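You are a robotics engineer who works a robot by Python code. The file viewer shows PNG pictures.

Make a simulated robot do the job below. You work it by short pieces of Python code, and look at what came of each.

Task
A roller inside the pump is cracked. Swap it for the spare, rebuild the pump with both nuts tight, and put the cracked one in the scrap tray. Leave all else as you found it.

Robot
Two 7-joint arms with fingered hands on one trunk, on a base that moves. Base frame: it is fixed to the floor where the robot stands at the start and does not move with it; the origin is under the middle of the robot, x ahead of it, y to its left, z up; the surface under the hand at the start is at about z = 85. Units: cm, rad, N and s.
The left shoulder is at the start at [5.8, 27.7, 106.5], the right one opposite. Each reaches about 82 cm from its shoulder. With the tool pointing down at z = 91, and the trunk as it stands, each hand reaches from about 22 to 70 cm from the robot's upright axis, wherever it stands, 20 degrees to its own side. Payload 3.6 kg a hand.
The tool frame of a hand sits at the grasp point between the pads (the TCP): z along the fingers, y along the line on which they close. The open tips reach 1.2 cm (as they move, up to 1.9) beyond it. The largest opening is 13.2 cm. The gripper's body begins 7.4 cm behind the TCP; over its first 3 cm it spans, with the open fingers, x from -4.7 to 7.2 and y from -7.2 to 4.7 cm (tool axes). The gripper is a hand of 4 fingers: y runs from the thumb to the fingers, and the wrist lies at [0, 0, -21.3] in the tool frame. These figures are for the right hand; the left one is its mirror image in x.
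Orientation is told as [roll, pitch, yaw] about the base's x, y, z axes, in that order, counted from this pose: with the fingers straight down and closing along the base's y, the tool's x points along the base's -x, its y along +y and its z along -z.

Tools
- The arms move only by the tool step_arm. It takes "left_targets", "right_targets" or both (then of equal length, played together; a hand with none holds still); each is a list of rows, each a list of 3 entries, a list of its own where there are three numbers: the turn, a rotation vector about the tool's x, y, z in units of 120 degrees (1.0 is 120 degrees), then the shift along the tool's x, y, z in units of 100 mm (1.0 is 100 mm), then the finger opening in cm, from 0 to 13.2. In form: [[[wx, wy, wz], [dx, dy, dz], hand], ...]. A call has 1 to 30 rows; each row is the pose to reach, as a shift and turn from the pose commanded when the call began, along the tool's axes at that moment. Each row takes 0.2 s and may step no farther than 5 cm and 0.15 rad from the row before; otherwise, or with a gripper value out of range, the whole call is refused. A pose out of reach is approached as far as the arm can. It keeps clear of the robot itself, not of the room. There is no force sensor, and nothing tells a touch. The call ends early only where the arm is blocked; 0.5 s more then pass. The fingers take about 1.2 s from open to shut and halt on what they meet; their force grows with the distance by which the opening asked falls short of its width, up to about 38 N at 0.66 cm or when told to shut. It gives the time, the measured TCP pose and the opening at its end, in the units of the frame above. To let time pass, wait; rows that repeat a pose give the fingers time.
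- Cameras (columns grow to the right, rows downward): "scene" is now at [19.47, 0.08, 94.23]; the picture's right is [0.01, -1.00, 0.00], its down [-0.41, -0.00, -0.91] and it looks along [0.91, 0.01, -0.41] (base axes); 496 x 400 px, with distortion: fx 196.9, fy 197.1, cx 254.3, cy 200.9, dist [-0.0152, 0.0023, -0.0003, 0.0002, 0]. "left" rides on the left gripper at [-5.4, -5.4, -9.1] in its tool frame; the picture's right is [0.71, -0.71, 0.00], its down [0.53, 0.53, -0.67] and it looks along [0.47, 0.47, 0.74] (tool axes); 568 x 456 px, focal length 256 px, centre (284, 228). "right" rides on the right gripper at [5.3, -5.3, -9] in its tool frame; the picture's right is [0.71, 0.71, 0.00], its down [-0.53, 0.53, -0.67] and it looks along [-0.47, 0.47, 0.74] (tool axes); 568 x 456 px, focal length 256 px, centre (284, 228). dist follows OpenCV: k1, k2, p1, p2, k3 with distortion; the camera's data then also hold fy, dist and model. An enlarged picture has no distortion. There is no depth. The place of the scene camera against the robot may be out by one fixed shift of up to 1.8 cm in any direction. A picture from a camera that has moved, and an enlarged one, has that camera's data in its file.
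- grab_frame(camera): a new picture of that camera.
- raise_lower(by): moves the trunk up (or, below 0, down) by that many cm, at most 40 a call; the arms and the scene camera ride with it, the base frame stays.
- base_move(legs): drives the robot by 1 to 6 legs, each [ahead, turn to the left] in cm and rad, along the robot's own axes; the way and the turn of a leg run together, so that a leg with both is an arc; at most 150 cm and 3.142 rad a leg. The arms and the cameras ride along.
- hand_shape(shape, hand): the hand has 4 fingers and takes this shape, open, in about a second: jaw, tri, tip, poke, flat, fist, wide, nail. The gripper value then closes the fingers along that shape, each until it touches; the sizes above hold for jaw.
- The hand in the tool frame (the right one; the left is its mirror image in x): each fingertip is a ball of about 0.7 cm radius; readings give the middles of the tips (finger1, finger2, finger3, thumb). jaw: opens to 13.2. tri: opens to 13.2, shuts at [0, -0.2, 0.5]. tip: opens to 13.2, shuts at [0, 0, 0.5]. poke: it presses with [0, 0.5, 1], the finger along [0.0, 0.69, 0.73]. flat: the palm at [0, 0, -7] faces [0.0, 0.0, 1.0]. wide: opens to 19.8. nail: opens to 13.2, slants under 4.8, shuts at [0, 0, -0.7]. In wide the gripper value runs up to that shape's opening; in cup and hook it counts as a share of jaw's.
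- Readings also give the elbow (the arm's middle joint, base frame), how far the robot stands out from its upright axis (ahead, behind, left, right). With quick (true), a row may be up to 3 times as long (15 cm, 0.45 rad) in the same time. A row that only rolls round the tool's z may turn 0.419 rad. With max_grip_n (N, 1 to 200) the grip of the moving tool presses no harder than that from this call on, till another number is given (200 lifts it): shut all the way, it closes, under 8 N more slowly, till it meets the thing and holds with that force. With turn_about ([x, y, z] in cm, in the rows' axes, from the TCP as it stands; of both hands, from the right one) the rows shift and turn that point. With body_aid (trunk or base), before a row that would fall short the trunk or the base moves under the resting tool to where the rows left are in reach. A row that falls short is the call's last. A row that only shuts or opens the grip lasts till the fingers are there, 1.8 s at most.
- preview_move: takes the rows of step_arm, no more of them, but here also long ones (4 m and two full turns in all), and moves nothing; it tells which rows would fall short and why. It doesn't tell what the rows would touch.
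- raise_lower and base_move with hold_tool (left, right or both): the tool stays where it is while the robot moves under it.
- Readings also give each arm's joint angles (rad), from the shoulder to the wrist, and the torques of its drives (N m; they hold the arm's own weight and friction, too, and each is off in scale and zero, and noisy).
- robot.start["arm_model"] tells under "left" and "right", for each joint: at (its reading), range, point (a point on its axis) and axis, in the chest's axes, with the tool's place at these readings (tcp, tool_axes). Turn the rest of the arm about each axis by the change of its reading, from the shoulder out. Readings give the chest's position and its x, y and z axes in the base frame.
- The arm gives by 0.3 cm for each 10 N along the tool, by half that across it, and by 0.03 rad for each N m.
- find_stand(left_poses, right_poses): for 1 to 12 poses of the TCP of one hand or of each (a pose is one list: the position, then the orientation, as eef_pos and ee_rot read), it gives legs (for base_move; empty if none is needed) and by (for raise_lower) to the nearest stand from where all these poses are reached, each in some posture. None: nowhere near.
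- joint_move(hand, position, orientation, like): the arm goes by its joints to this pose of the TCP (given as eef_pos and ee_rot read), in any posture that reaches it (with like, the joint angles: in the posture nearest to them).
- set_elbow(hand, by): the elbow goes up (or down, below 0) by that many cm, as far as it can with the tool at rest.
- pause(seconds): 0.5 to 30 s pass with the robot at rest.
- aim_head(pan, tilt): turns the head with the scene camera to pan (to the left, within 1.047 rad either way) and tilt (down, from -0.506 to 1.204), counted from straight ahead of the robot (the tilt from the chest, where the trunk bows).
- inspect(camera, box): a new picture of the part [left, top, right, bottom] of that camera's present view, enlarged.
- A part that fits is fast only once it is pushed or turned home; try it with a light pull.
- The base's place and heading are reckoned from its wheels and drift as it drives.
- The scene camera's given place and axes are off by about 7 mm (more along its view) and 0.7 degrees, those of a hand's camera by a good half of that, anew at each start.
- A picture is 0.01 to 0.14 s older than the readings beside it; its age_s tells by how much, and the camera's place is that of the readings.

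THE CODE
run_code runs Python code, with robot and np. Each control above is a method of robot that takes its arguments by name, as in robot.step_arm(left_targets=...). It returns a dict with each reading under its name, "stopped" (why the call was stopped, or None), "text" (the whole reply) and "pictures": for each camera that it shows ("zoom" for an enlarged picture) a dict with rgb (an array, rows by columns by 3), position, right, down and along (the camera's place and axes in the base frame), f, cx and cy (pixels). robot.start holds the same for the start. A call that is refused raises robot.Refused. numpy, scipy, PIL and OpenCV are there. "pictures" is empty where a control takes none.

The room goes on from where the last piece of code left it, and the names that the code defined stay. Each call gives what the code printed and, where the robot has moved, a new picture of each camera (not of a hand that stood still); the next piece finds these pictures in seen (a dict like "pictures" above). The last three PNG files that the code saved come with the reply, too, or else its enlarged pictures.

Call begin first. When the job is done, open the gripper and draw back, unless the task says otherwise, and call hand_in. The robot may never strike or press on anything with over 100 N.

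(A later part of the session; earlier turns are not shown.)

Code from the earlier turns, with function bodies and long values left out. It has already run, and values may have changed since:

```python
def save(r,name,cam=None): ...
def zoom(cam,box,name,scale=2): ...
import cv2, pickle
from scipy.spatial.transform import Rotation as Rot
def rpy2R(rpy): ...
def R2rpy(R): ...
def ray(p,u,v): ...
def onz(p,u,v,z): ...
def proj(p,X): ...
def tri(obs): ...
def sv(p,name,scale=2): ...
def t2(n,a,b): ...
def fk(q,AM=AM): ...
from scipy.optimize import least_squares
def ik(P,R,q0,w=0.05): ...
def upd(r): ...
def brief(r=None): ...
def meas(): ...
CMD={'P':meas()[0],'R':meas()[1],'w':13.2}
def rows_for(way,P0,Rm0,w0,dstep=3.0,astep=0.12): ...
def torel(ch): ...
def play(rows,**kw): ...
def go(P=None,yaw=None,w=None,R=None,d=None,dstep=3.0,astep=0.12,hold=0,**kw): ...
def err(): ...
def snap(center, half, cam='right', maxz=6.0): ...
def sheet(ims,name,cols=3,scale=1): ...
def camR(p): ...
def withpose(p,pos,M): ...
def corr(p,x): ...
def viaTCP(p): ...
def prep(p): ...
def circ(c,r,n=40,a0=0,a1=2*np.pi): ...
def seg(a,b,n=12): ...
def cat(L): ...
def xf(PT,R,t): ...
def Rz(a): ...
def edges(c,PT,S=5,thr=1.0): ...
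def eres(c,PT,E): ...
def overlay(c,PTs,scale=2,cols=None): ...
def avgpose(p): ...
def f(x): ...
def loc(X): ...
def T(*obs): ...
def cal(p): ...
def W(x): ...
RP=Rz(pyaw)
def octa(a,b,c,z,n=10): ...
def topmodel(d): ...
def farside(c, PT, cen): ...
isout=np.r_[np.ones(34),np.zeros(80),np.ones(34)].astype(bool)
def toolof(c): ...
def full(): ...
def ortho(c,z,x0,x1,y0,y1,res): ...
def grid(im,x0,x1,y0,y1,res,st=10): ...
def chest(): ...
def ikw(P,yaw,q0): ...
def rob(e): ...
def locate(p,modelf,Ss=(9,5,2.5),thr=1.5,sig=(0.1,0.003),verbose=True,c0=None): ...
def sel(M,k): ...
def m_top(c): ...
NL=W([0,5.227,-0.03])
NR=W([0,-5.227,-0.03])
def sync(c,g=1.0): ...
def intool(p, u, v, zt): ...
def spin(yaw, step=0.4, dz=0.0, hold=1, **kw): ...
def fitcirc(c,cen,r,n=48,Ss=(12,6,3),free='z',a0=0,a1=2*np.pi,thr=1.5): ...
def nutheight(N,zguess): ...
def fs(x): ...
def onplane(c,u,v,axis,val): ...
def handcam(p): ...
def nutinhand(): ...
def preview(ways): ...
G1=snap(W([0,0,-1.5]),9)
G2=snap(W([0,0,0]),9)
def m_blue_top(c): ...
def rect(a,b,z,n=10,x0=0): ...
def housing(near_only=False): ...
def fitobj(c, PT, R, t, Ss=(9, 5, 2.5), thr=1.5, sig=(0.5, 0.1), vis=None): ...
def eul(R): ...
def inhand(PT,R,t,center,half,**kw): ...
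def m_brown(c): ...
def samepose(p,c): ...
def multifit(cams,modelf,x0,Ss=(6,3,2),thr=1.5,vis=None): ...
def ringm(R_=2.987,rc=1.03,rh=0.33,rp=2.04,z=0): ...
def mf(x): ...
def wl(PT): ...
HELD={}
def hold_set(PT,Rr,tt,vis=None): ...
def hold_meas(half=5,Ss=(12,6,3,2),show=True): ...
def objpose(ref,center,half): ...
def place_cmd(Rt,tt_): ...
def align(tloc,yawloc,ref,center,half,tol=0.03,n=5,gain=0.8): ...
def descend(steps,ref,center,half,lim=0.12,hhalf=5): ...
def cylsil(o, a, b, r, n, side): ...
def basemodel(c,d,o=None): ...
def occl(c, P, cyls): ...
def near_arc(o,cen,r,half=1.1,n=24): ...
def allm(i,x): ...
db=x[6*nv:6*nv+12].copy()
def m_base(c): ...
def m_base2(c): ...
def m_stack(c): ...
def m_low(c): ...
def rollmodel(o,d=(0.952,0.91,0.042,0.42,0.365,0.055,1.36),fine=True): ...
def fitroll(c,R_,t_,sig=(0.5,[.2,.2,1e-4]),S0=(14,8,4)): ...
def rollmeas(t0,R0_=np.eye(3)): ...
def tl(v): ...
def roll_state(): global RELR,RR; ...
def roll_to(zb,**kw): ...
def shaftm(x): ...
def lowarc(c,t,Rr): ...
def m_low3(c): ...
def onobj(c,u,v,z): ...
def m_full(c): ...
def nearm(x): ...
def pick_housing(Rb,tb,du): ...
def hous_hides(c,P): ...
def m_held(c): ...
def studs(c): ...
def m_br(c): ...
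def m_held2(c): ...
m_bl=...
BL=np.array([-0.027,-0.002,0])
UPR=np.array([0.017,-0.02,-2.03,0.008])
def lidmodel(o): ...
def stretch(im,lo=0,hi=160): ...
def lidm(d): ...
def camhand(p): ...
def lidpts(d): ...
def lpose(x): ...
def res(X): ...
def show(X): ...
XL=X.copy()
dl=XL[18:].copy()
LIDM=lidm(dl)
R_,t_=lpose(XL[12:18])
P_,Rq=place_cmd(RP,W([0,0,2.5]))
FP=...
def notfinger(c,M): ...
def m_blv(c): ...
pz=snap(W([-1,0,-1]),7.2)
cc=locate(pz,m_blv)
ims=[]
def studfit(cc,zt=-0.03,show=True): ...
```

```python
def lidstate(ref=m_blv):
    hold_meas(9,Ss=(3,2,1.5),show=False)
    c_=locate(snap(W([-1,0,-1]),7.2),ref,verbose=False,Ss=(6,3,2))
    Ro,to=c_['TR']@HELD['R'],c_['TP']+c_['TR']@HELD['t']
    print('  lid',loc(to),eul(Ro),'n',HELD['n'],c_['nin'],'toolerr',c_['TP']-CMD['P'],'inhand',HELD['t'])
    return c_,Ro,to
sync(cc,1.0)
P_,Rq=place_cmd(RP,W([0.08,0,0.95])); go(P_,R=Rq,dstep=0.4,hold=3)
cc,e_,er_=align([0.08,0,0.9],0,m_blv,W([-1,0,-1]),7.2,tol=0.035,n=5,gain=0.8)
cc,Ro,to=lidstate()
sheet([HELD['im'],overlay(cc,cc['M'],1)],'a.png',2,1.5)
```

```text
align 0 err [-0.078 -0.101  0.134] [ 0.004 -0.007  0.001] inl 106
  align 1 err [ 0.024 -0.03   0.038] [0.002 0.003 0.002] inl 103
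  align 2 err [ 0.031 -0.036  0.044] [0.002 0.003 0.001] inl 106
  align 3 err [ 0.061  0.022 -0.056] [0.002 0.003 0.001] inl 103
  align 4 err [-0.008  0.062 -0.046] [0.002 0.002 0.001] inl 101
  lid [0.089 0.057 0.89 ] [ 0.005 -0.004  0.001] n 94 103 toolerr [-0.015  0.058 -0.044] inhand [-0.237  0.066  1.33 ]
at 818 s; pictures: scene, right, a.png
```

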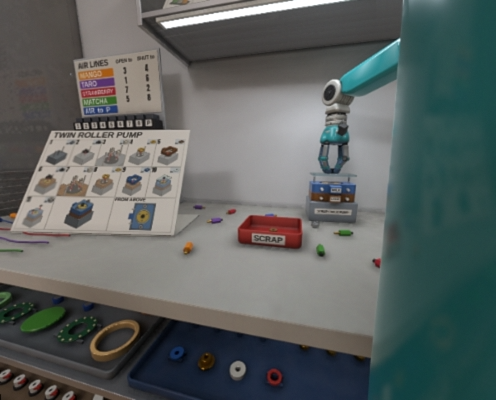

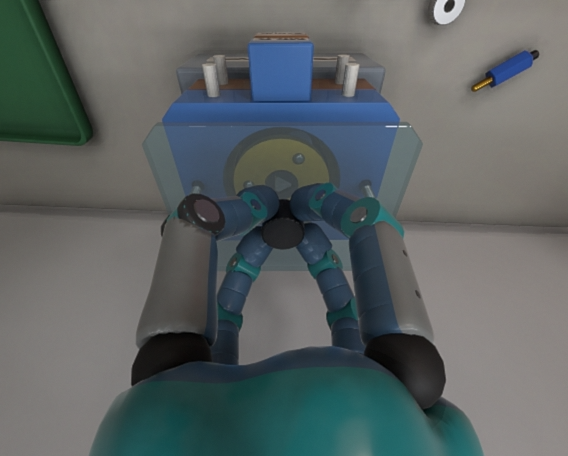

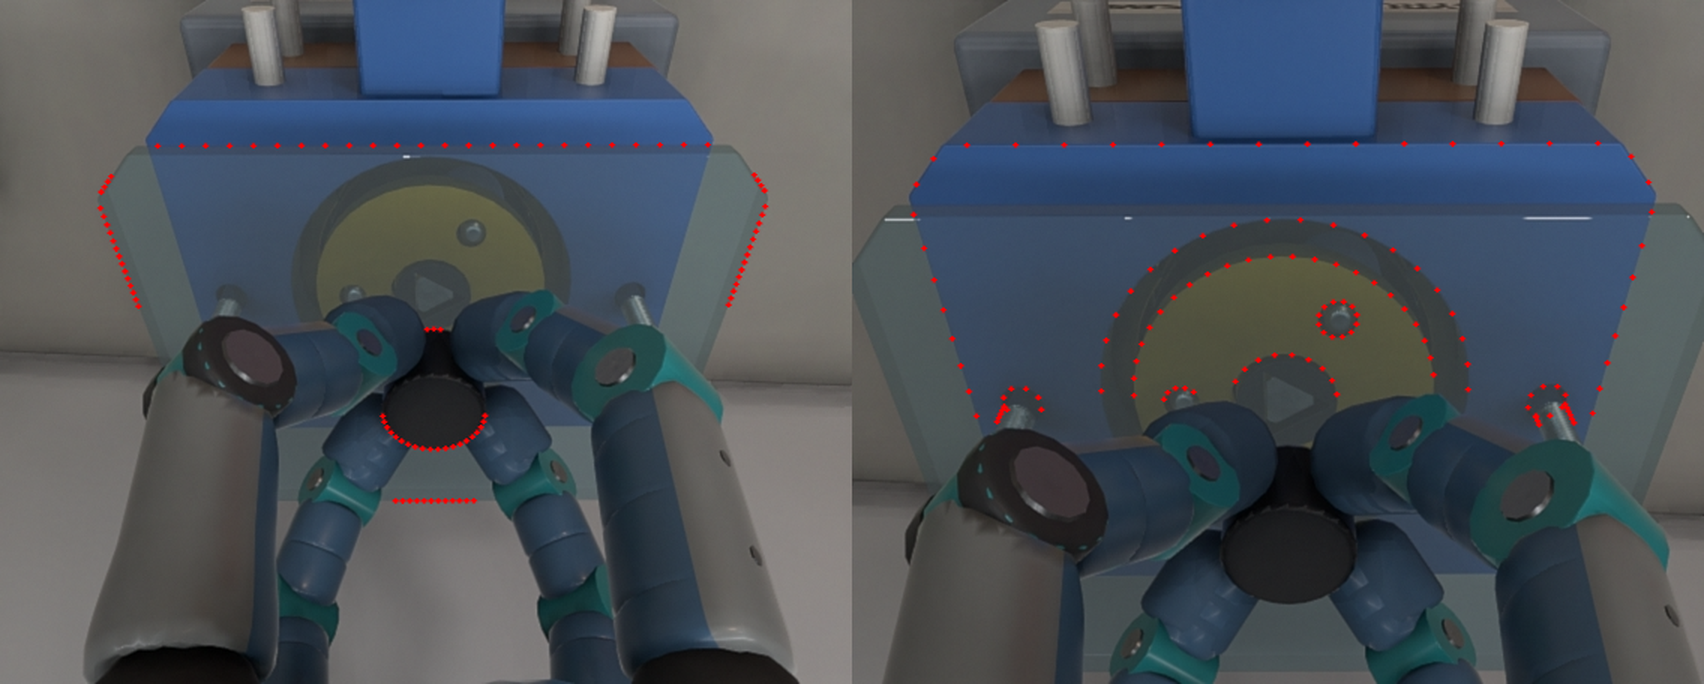

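```python
t_start=HELD['t'].copy();R_start=HELD['R'].copy()
for k,dz in enumerate([0.25,0.2,0.2,0.2,0.25]):
    go(d=[0,-0.02 if k==0 else 0,-dz],dstep=0.12,hold=2)
    cc,Ro,to=lidstate()
    slip=np.linalg.norm(HELD['t']-t_start); rot=np.abs(Rot.from_matrix(HELD['R']@R_start.T).as_rotvec()).max()
    if slip>0.12 or rot>0.03 or (cc['TP']-CMD['P'])[2]>0.2: print('contact',slip,rot);break
sc=snap(W([0,0,-2]),8,cam='scene')
sheet([HELD['im'],sc['rgb']],'a.png',2,1.5)
```

```text
lid [ 0.117 -0.002  0.731] [0.004 0.001 0.   ] n 94 102 toolerr [0.026 0.024 0.05 ] inhand [-0.235  0.065  1.333]
  lid [ 0.105 -0.011  0.447] [0.008 0.002 0.002] n 94 96 toolerr [ 0.012  0.009 -0.029] inhand [-0.234  0.069  1.338]
  lid [0.134 0.048 0.237] [ 0.005 -0.001  0.001] n 95 93 toolerr [ 0.031  0.072 -0.029] inhand [-0.236  0.07   1.348]
  lid [ 0.163 -0.002  0.052] [0.01  0.005 0.003] n 95 92 toolerr [ 0.074  0.029 -0.021] inhand [-0.232  0.064  1.341]
  lid [ 0.152 -0.034 -0.17 ] [ 0.007 -0.001  0.002] n 95 91 toolerr [ 0.059 -0.002  0.002] inhand [-0.241  0.067  1.336]
at 825 s; pictures: scene, right, a.png
```

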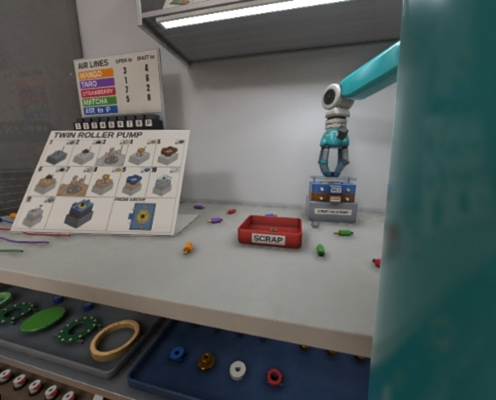

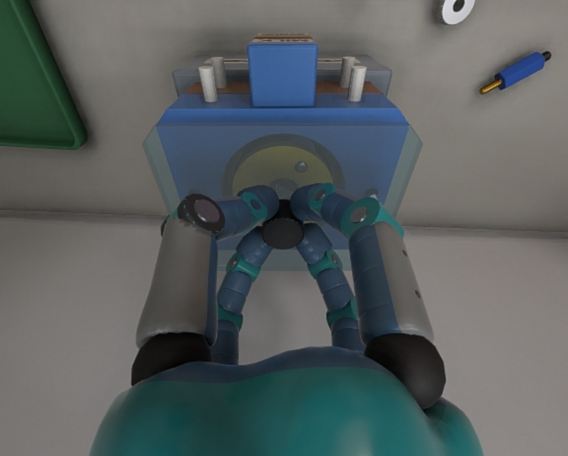

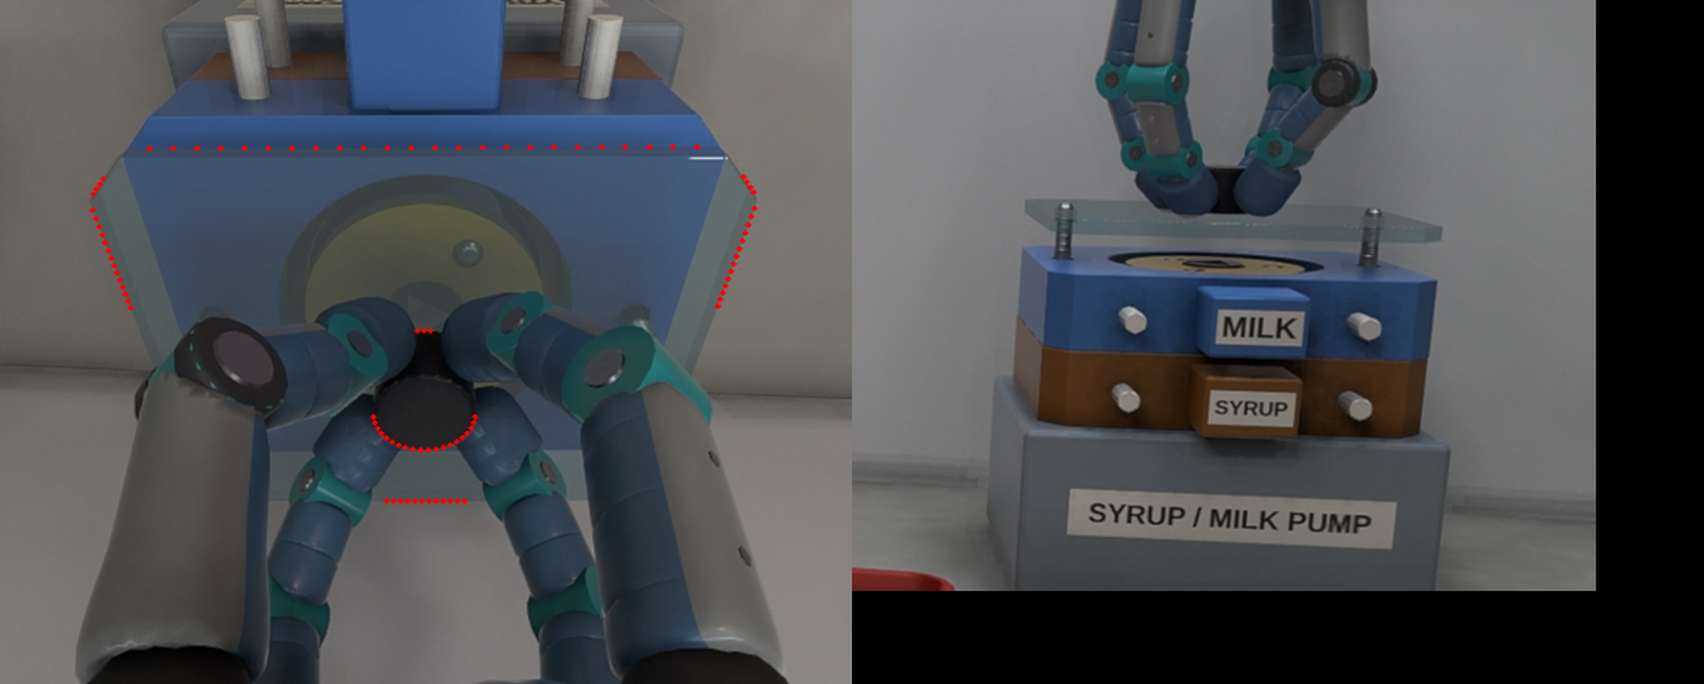

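```python
go(d=[-0.05,0,-0.6],dstep=0.12,hold=2); cc,Ro,to=lidstate()
go(d=[0,0,-0.45],dstep=0.12,hold=2); cc,Ro,to=lidstate()
go(d=[0,0,-0.22],dstep=0.1,hold=2); 
hold_meas(9,Ss=(3,2,1.5))
sc=snap(W([0,0,-2]),8,cam='scene')
sheet([HELD['im'],sc['rgb']],'a.png',2,1.5)
print(loc(CMD['P']+CMD['R']@HELD['t']),err())
```

```text
lid [ 0.108 -0.02  -0.764] [0.006 0.    0.001] n 95 79 toolerr [0.066 0.006 0.004] inhand [-0.239  0.066  1.333]
  lid [ 0.03   0.034 -1.204] [0.006 0.004 0.001] n 94 68 toolerr [-0.016  0.041  0.022] inhand [-0.234  0.071  1.34 ]
  in hand: moved [ 0.045 -0.017  0.007] [-0.007  0.001  0.003] n 84
[ 0.09  -0.035 -1.438] (array([-0.163, -0.062, -0.008]), array([ 0.002,  0.003, -0.   ]))
at 830 s; pictures: scene, right, a.png
```

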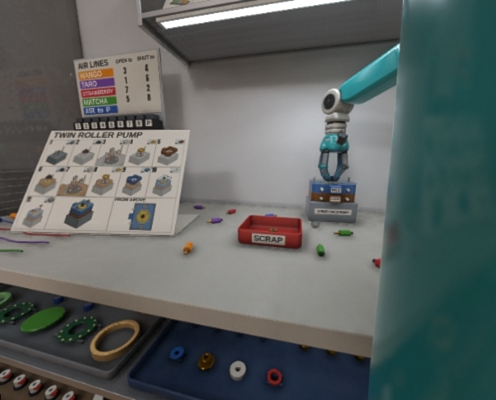

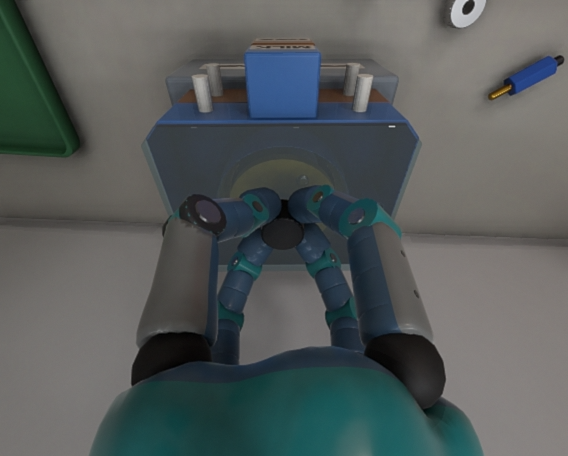

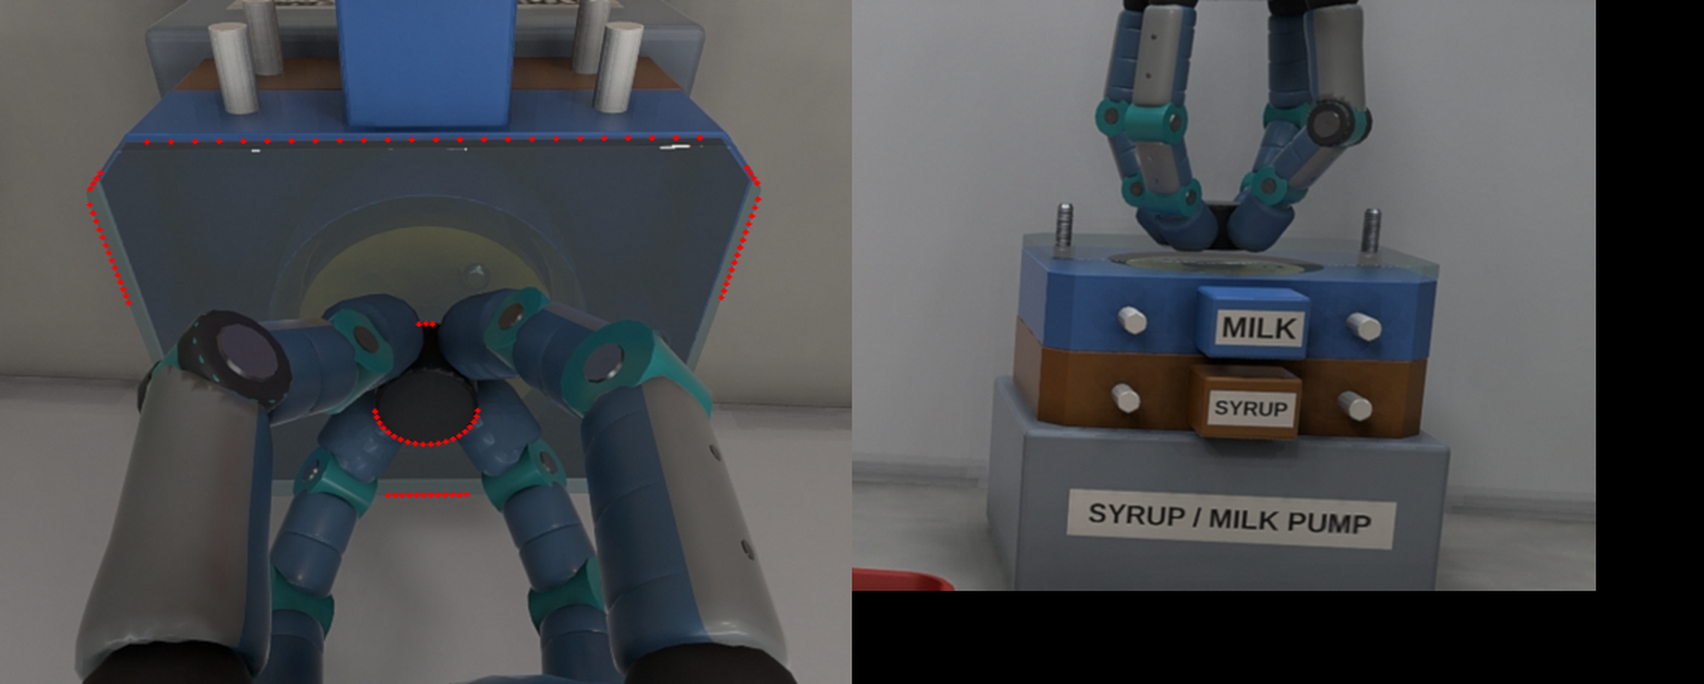

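```python
go(w=3.4,hold=1)
go(d=[0,0,2.5],dstep=0.8)
go([81.8,-8.85,101.5],yaw=-0.646,w=13.0,hold=3)
TV=[]
pz=snap(W([0,0,-1.5]),8); TV.append(pz)
cc=locate(pz,m_top)
print(isout.shape,isout.sum())
sheet([overlay(cc,cc['M'],2.5)],'a.png',1,1)
```

```text
locate: inl 106/148 med 0.29 tool [ 81.875  -8.748 101.497] [ 0.006 -0.009 -0.646] d [ 0.075  0.102 -0.003] corr [ 0.126 -0.059  0.059]
(148,) 68
at 835 s; pictures: scene, right, a.png
```

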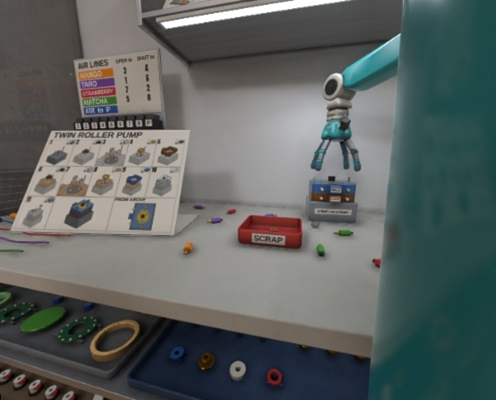

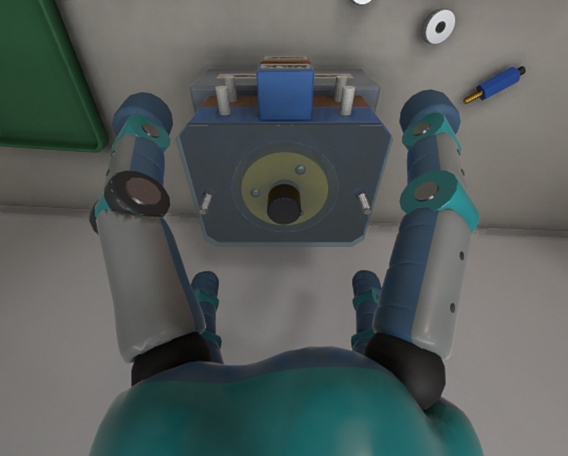

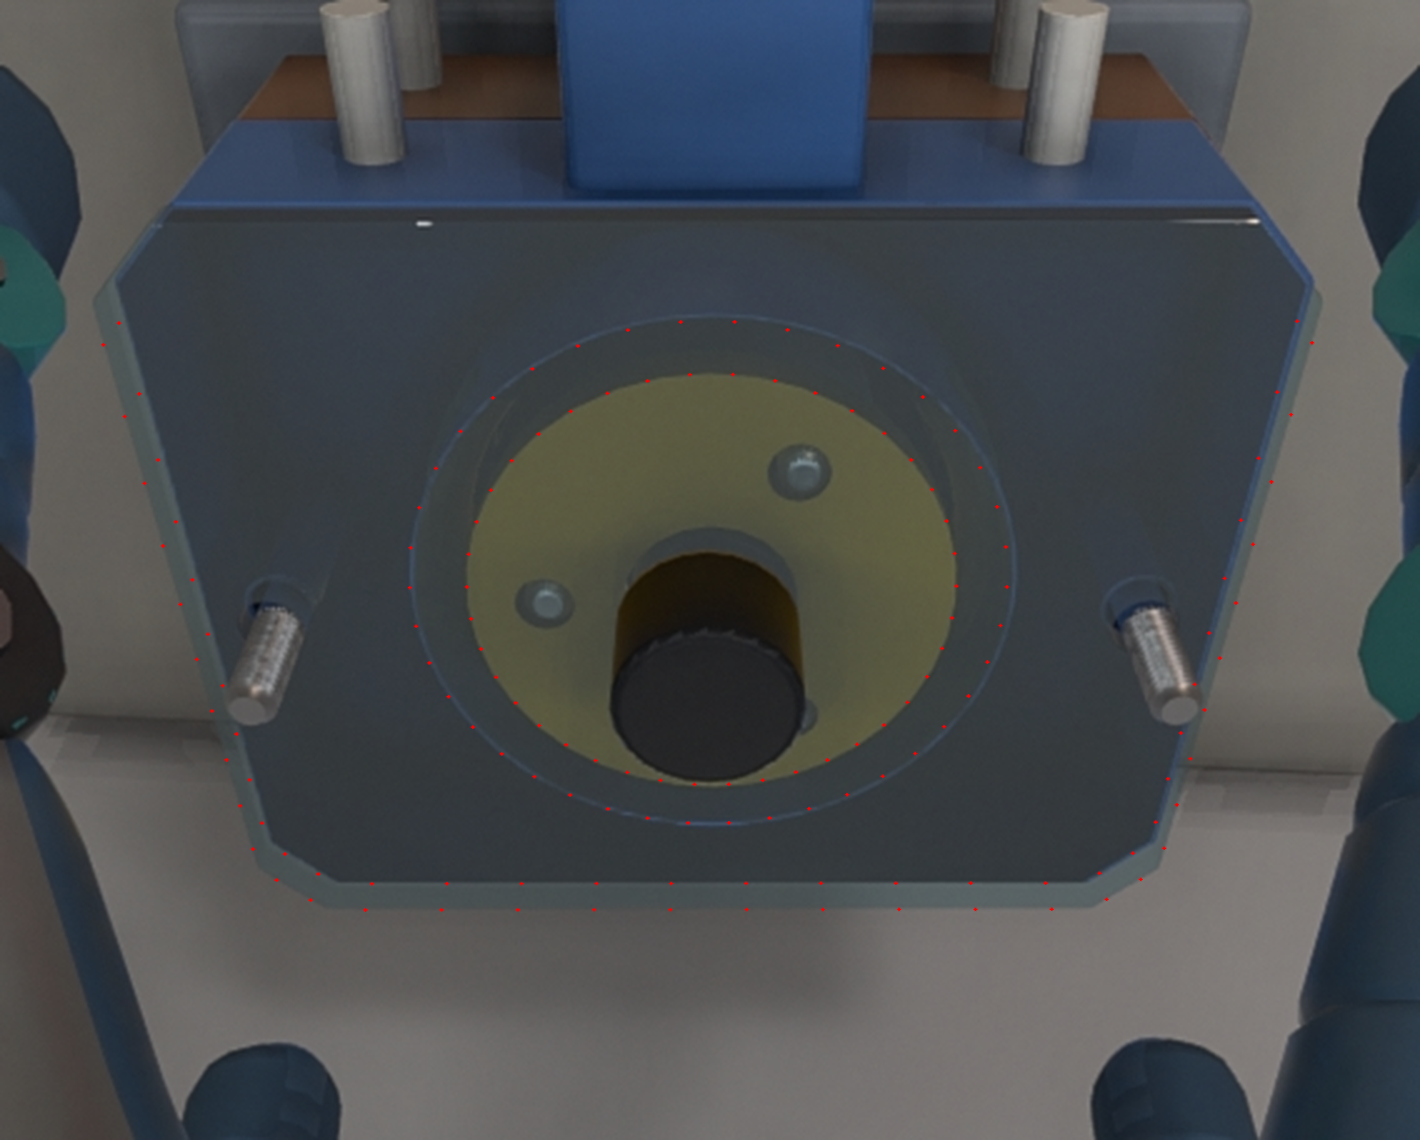

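```python
TS=[[snap(N+[0,0,-0.6],1.5) for N in (NL,NR)]]
go(w=3.4)
for yaw,P_ in ((0.6,NL+[0,0,4.0]),(-2.0,NR+[0,0,4.0])):
    go([*P_[:2],102.3]); spin(yaw,hold=1); go(w=9.0,hold=2)
    TV.append(snap(W([0,0,-1.5]),8.5)); TS.append([snap(N+[0,0,-0.6],1.5) for N in (NL,NR)])
    go(w=3.4)
TC_=[locate(p_,m_top) for p_ in TV]
sheet([overlay(c_,c_['M'],1) for c_ in TC_]+[t[0] for t in TS]+[t[1] for t in TS],'a.png',3,1)
```

```text
locate: inl 106/148 med 0.29 tool [ 81.875  -8.748 101.497] [ 0.006 -0.009 -0.646] d [-2.176  5.037 -0.803] corr [ 0.126 -0.059  0.059]
  locate: inl 77/148 med 0.39 tool [ 82.563  -3.295 102.235] [-0.003 -0.003  0.595] d [-1.488 10.49  -0.065] corr [0.069 0.099 0.061]
  locate: inl 69/148 med 0.30 tool [ 83.946 -13.743 102.292] [ 0.006 -0.005 -2.003] d [-0.105  0.042 -0.008] corr [ 0.008  0.018 -0.103]
at 849 s; pictures: scene, right, a.png
```

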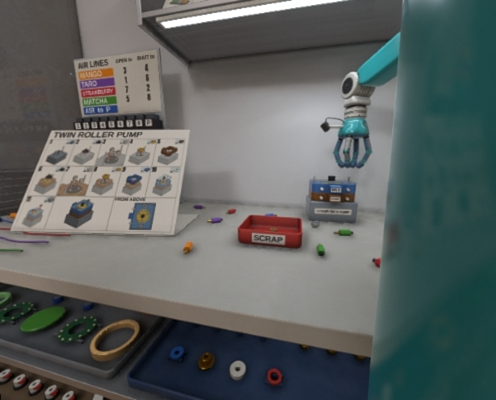

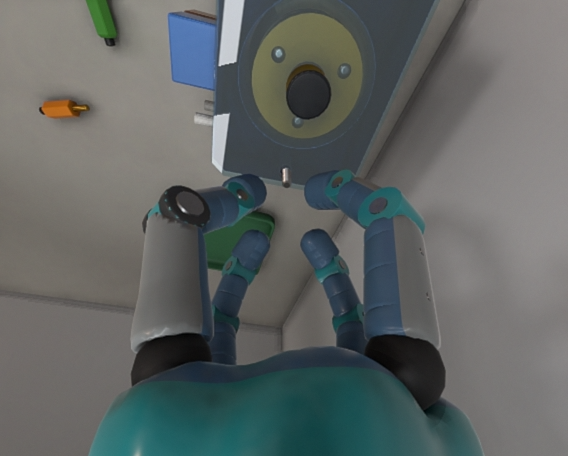

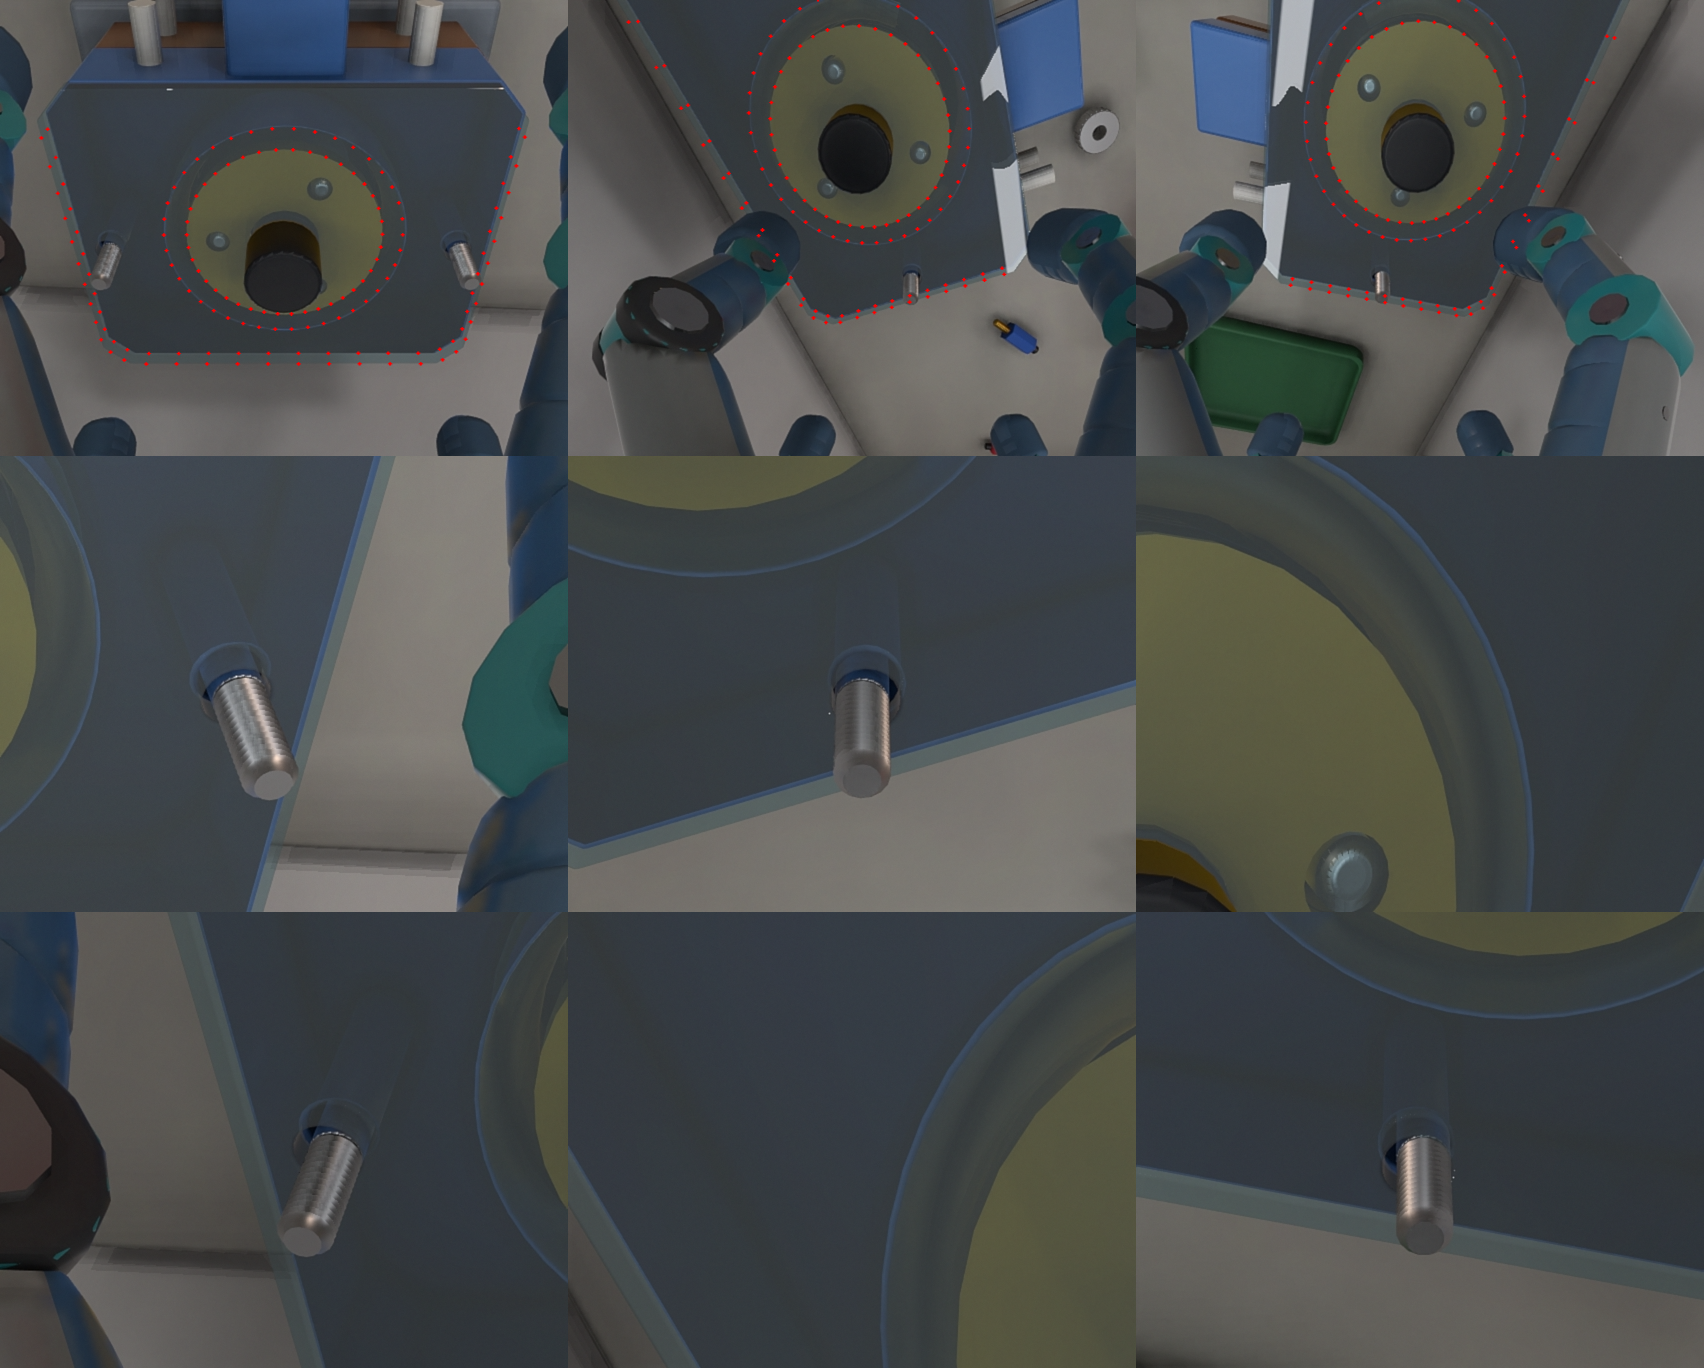

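```python
D2n=['hx','hy','ha','zb','gx','gy','zr','rr','lx','ly','la','zl','kh','kr','zs','sv']
D20=np.array([-0.05,0,0,-1.945,0,0,-2.049,2.987, 0,0,0,-1.426,1.54,1.078,0.0,5.24])
D2s=np.array([.15,.15,.02,.1,.15,.15,.1,.03,.15,.15,.02,.001,.05,.03,.1,.04])
def facing(o_,s):
    nrm=np.cross(s[1][0],[0,0,1]); nrm=nrm*np.sign(s[0][0]@nrm); return (o_-s[0][0])@nrm>0
def top2(d,o_,studs=(1,-1),parts=False):
    hx,hy,ha,zb,gx,gy,zr,rr,lx,ly,la,zl,kh,kr,zs,sv_=d
    ob=octa(4.806,6.209,0.77,zb,n=14); ol=octa(4.804,6.21,0.77,zl,n=14)
    vis=[i for i in range(8) if not facing(o_,ol[i])]
    a=np.arctan2(o_[1],o_[0])
    L=[xf(cat([ob[i] for i in vis]),Rz(ha),np.array([hx,hy,0])),
       xf(cat([ol[i] for i in vis]+[circ([0,0,zl+kh],kr,16,a+np.pi-1.2,a+np.pi+1.2)]),Rz(la),np.array([lx,ly,0])),
       circ([gx,gy,zr],rr,48)]
    return cat(L+[studm(d,o_,s_) for s_ in studs])
def studm(d,o_,s_,n=6):
    zs,sv_=d[-2:]; S_=np.array([0,s_*sv_,0]); sd_=np.cross(S_-o_,[0,0,1])
    return cat([cylsil(o_,S_+[0,0,-1.2],S_+[0,0,-0.3],0.298,n,k*sd_) for k in(-1,1)]+[circ(S_+[0,0,zs],0.2,2*n)])
obs=[(0,TV[0],None),(1,TV[1],None),(2,TV[2],None),(0,TS[0][0],1),(0,TS[0][1],-1),(1,TS[1][0],1),(2,TS[2][1],-1)]
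base=[cal(p_) for p_ in TV]
O_l=[loc(c_['position']) for c_ in TC_]
def camk(X,k,p_): 
    c_=corr(base[k],X[16+6*k:22+6*k]); return withpose(p_,c_['position'],camR(c_))
def mdlk(X,k,s_): return wl(top2(X[:16],O_l[k],studs=()) if s_ is None else studm(X[:16],O_l[k],s_,12))
X=np.r_[D20,np.zeros(18)]
for k in range(3):
    M0=camR(base[k]); X[16+6*k:19+6*k]=M0.T@(np.array(TC_[k]['position'])-base[k]['position']); X[19+6*k:22+6*k]=Rot.from_matrix(M0.T@camR(TC_[k])).as_rotvec()
for _,p_,_ in obs: prep(p_)
for S_,S2_ in ((5,12),(3,7),(2,3),(1.5,2)):
    EE=[edges(camk(X,k,p_),mdlk(X,k,s_),S=S_ if s_ is None else S2_,thr=0.8) for k,p_,s_ in obs]
    def rf(X): return np.concatenate([(X[:16]-D20)/D2s,(X[16:].reshape(3,6)/np.array([.15]*3+[.003]*3)).ravel()]+[rob(eres(camk(X,k,p_),mdlk(X,k,s_),E)/(max(.35,S_/5) if s_ is None else max(.6,S2_/5))) for (k,p_,s_),E in zip(obs,EE)])
    X=least_squares(rf,X,x_scale=0.01).x
    print(dict(zip(D2n,np.round(X[:16],3).tolist())))
print(X[16:].reshape(3,6))
print([round(float(np.median(abs(eres(camk(X,k,p_),mdlk(X,k,s_),E)))),2) for (k,p_,s_),E in zip(obs,EE)])
D2=X[:16].copy()
sheet([overlay(camk(X,k,p_),mdlk(X,k,s_),1) for k,p_,s_ in obs],'a.png',3,1)
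```

```text
{'hx': -0.061, 'hy': -0.004, 'ha': -0.0, 'zb': -1.98, 'gx': -0.014, 'gy': -0.018, 'zr': -2.071, 'rr': 2.997, 'lx': -0.055, 'ly': -0.06, 'la': 0.0, 'zl': -1.426, 'kh': 1.512, 'kr': 1.077, 'zs': 0.056, 'sv': 5.228}
{'hx': -0.065, 'hy': 0.001, 'ha': -0.002, 'zb': -1.973, 'gx': -0.015, 'gy': -0.024, 'zr': -2.075, 'rr': 2.996, 'lx': -0.064, 'ly': -0.065, 'la': -0.0, 'zl': -1.426, 'kh': 1.509, 'kr': 1.08, 'zs': 0.05, 'sv': 5.226}
{'hx': -0.073, 'hy': 0.002, 'ha': -0.002, 'zb': -1.969, 'gx': -0.017, 'gy': -0.024, 'zr': -2.075, 'rr': 2.995, 'lx': -0.068, 'ly': -0.066, 'la': -0.0, 'zl': -1.426, 'kh': 1.511, 'kr': 1.08, 'zs': 0.046, 'sv': 5.227}
{'hx': -0.077, 'hy': 0.002, 'ha': -0.002, 'zb': -1.967, 'gx': -0.019, 'gy': -0.024, 'zr': -2.074, 'rr': 2.995, 'lx': -0.07, 'ly': -0.066, 'la': -0.0, 'zl': -1.426, 'kh': 1.51, 'kr': 1.08, 'zs': 0.043, 'sv': 5.228}
[[ 0.056 -0.029  0.035  0.001 -0.001 -0.   ]
 [ 0.051  0.047 -0.005  0.    -0.    -0.001]
 [-0.021  0.091 -0.068  0.     0.001  0.001]]
[0.13, 0.12, 0.1, 0.15, 0.18, 0.76, 0.33]
at 849 s; pictures: a.png
```

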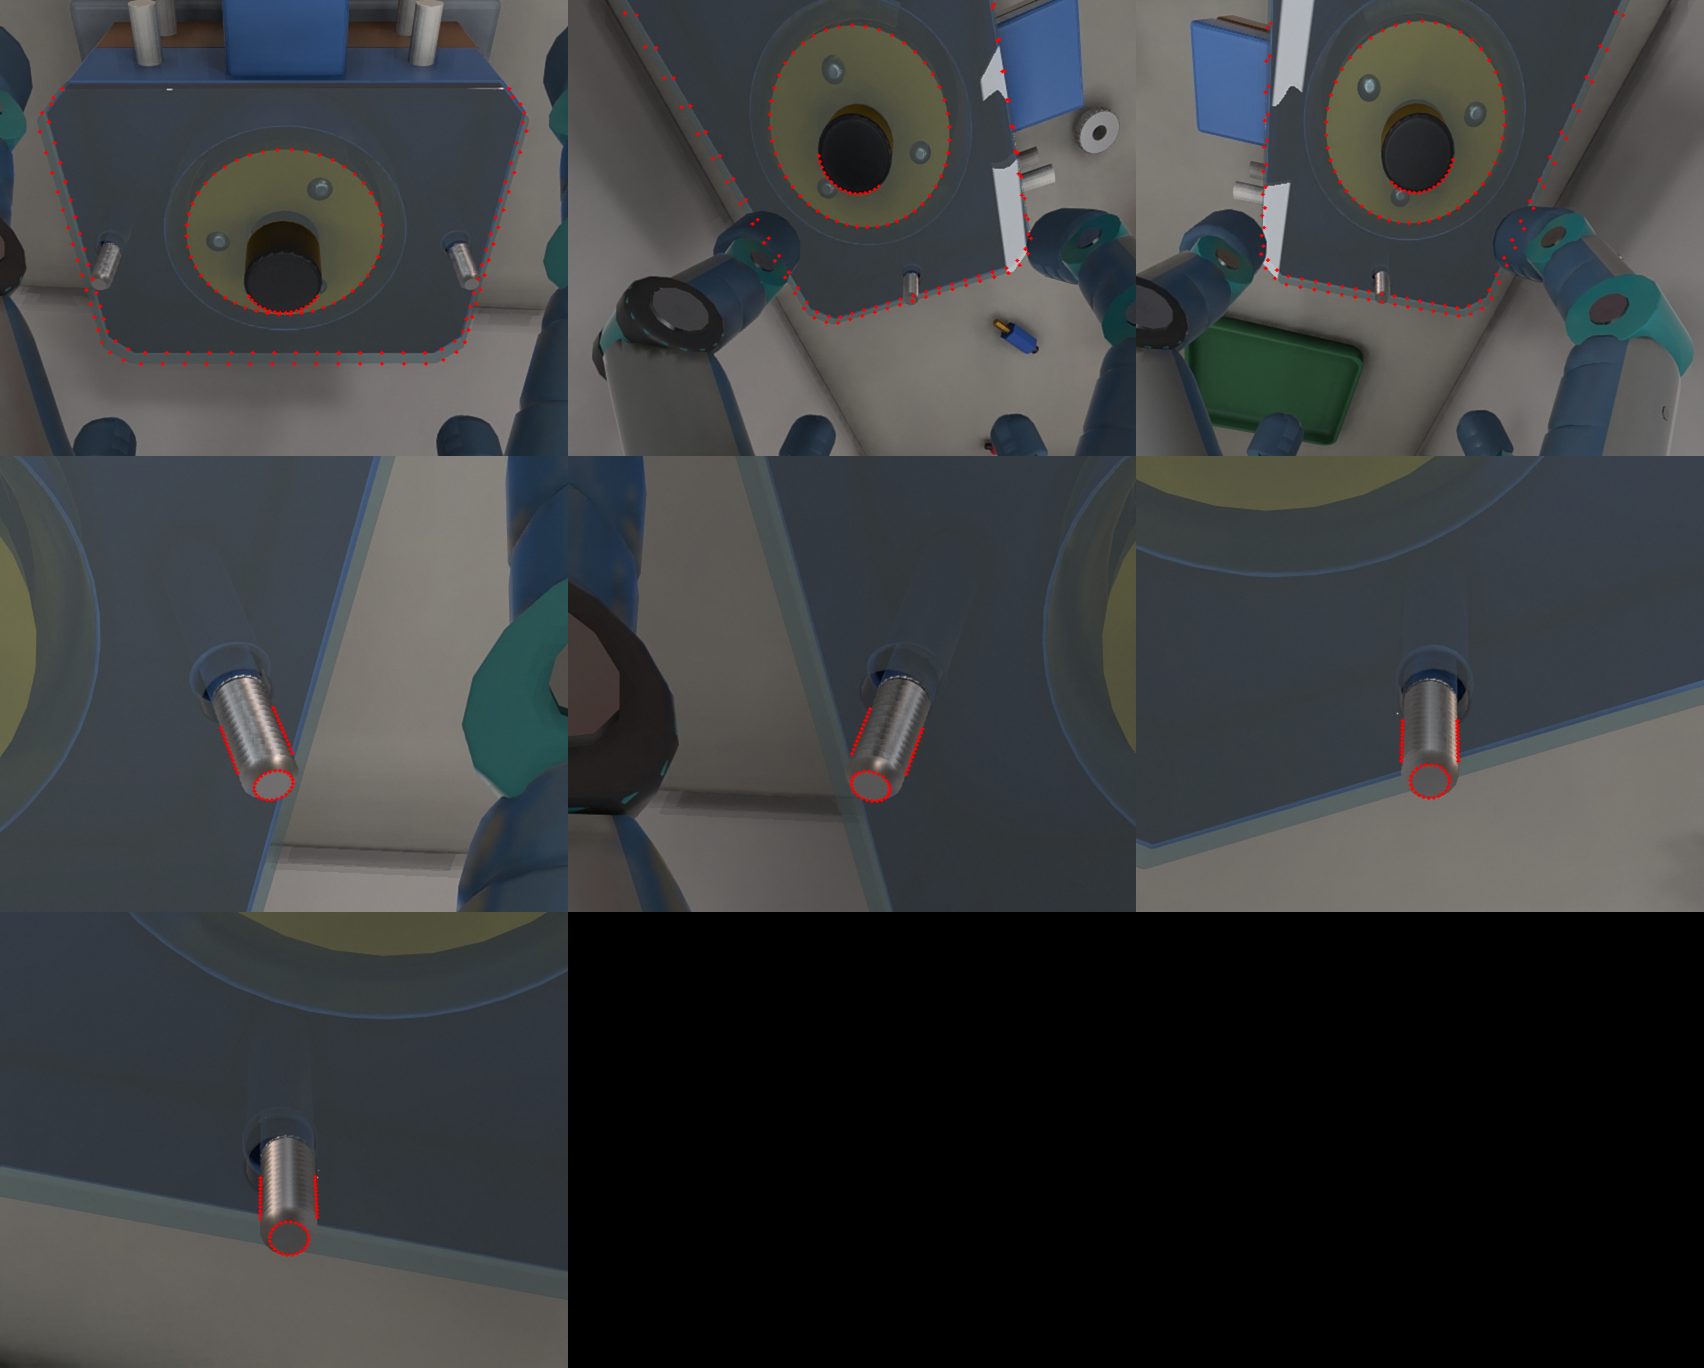

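```python
def m2(c):
    M=wl(top2(D2,loc(c['position']),studs=())); return sel(M,notfinger(c,M))
NL2=W([0,D2[-1],D2[-2]]);NR2=W([0,-D2[-1],D2[-2]])
print(NL2,NR2)
r1=robot.inspect(camera='scene',box=[10,125,200,240])['pictures']['zoom']
r2=robot.inspect(camera='scene',box=[10,165,110,240])['pictures']['zoom']
r3=robot.inspect(camera='scene',box=[100,135,195,210])['pictures']['zoom']
sv(r1['rgb'],'a.png',3); sheet([r2,r3],'b.png',2,1.7)
```

```text
[82.598 -3.431 98.298] [ 84.052 -13.786  98.298]
at 849 s; pictures: a.png, b.png
```

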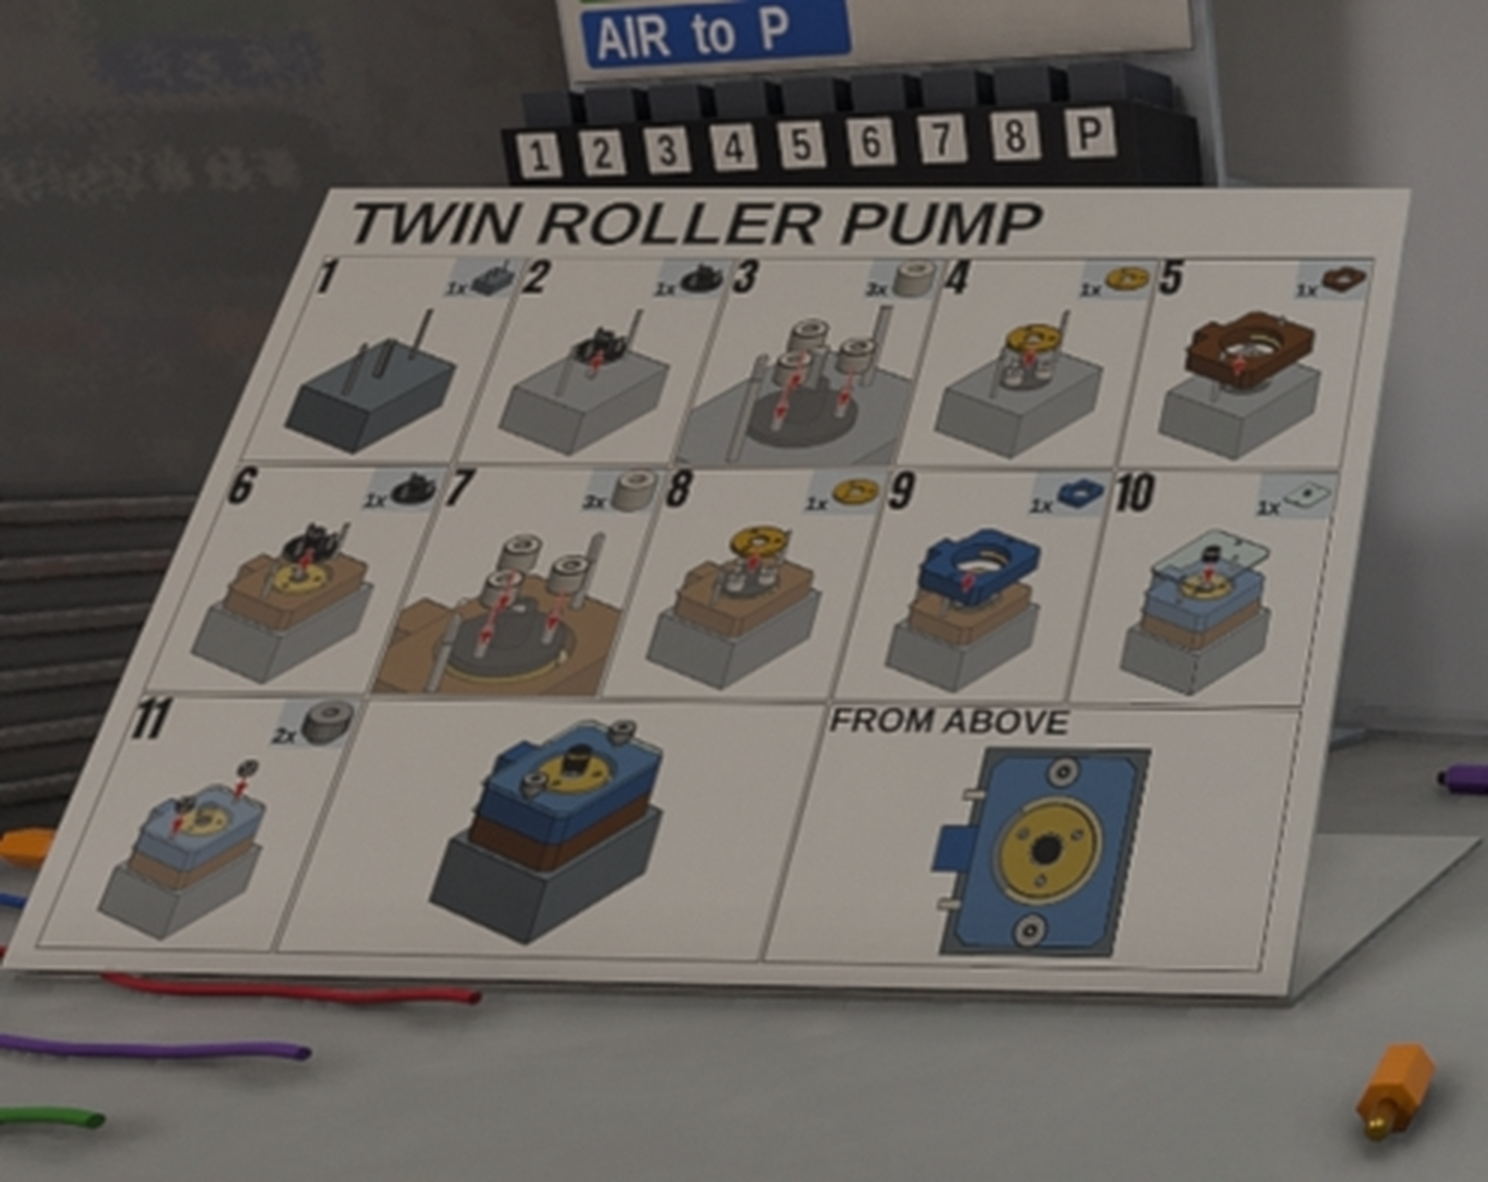

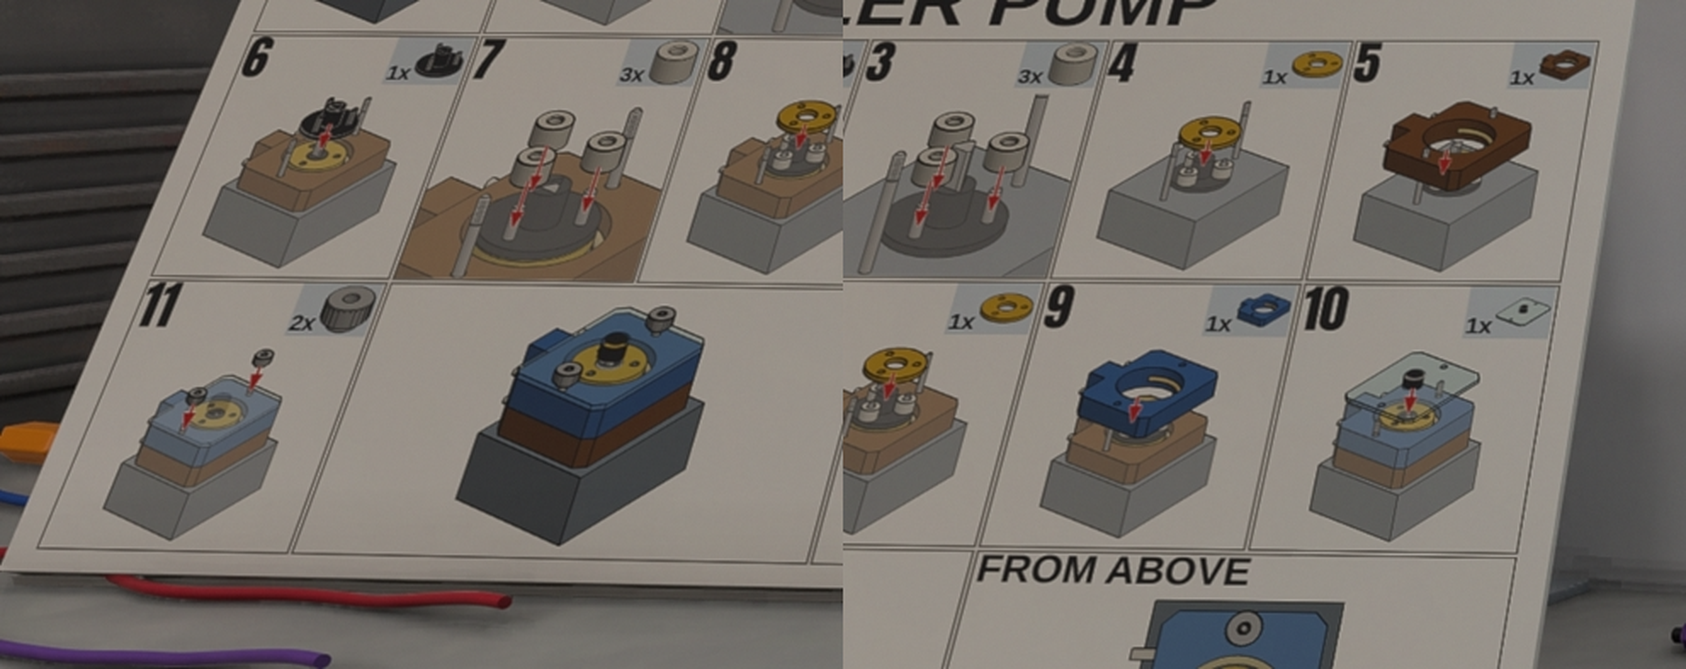

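```python
spin(-0.646)
go([72,-4.5,102.3],dstep=2.5)
go([72,-4.5,90.0],dstep=2.0,w=3.4,hold=3)
def nutbench(guess,ztop=86.33,show=True):
    p_=snap(np.array([*guess[:2],ztop-0.4]),2.5); prep(p_); c_=handcam(p_)
    x_,n_=fitcirc(c_,[*guess[:2],ztop],1.06,free='xy',Ss=(40,20,10,4,2),n=60)
    xh,nh=fitcirc(c_,x_[:3],0.35,free='xyr',Ss=(8,4,2),n=30)
    if show: print('nut',x_,n_,'hole',xh,nh)
    return x_,xh,overlay(c_,[circ(x_[:3],1.06,60),circ(xh[:3],xh[3],30)],1.5)
x_,xh,im=nutbench([72,-4.5]); sv(im,'a.png',1); print(err())
```

```text
nut [72.029 -4.57  86.33   1.06 ] 49 hole [72.018 -4.568 86.33   0.348] 20
(array([-0.12,  0.09, -0.21]), array([ 0.003, -0.005, -0.003]))
at 854 s; pictures: scene, right, a.png
```

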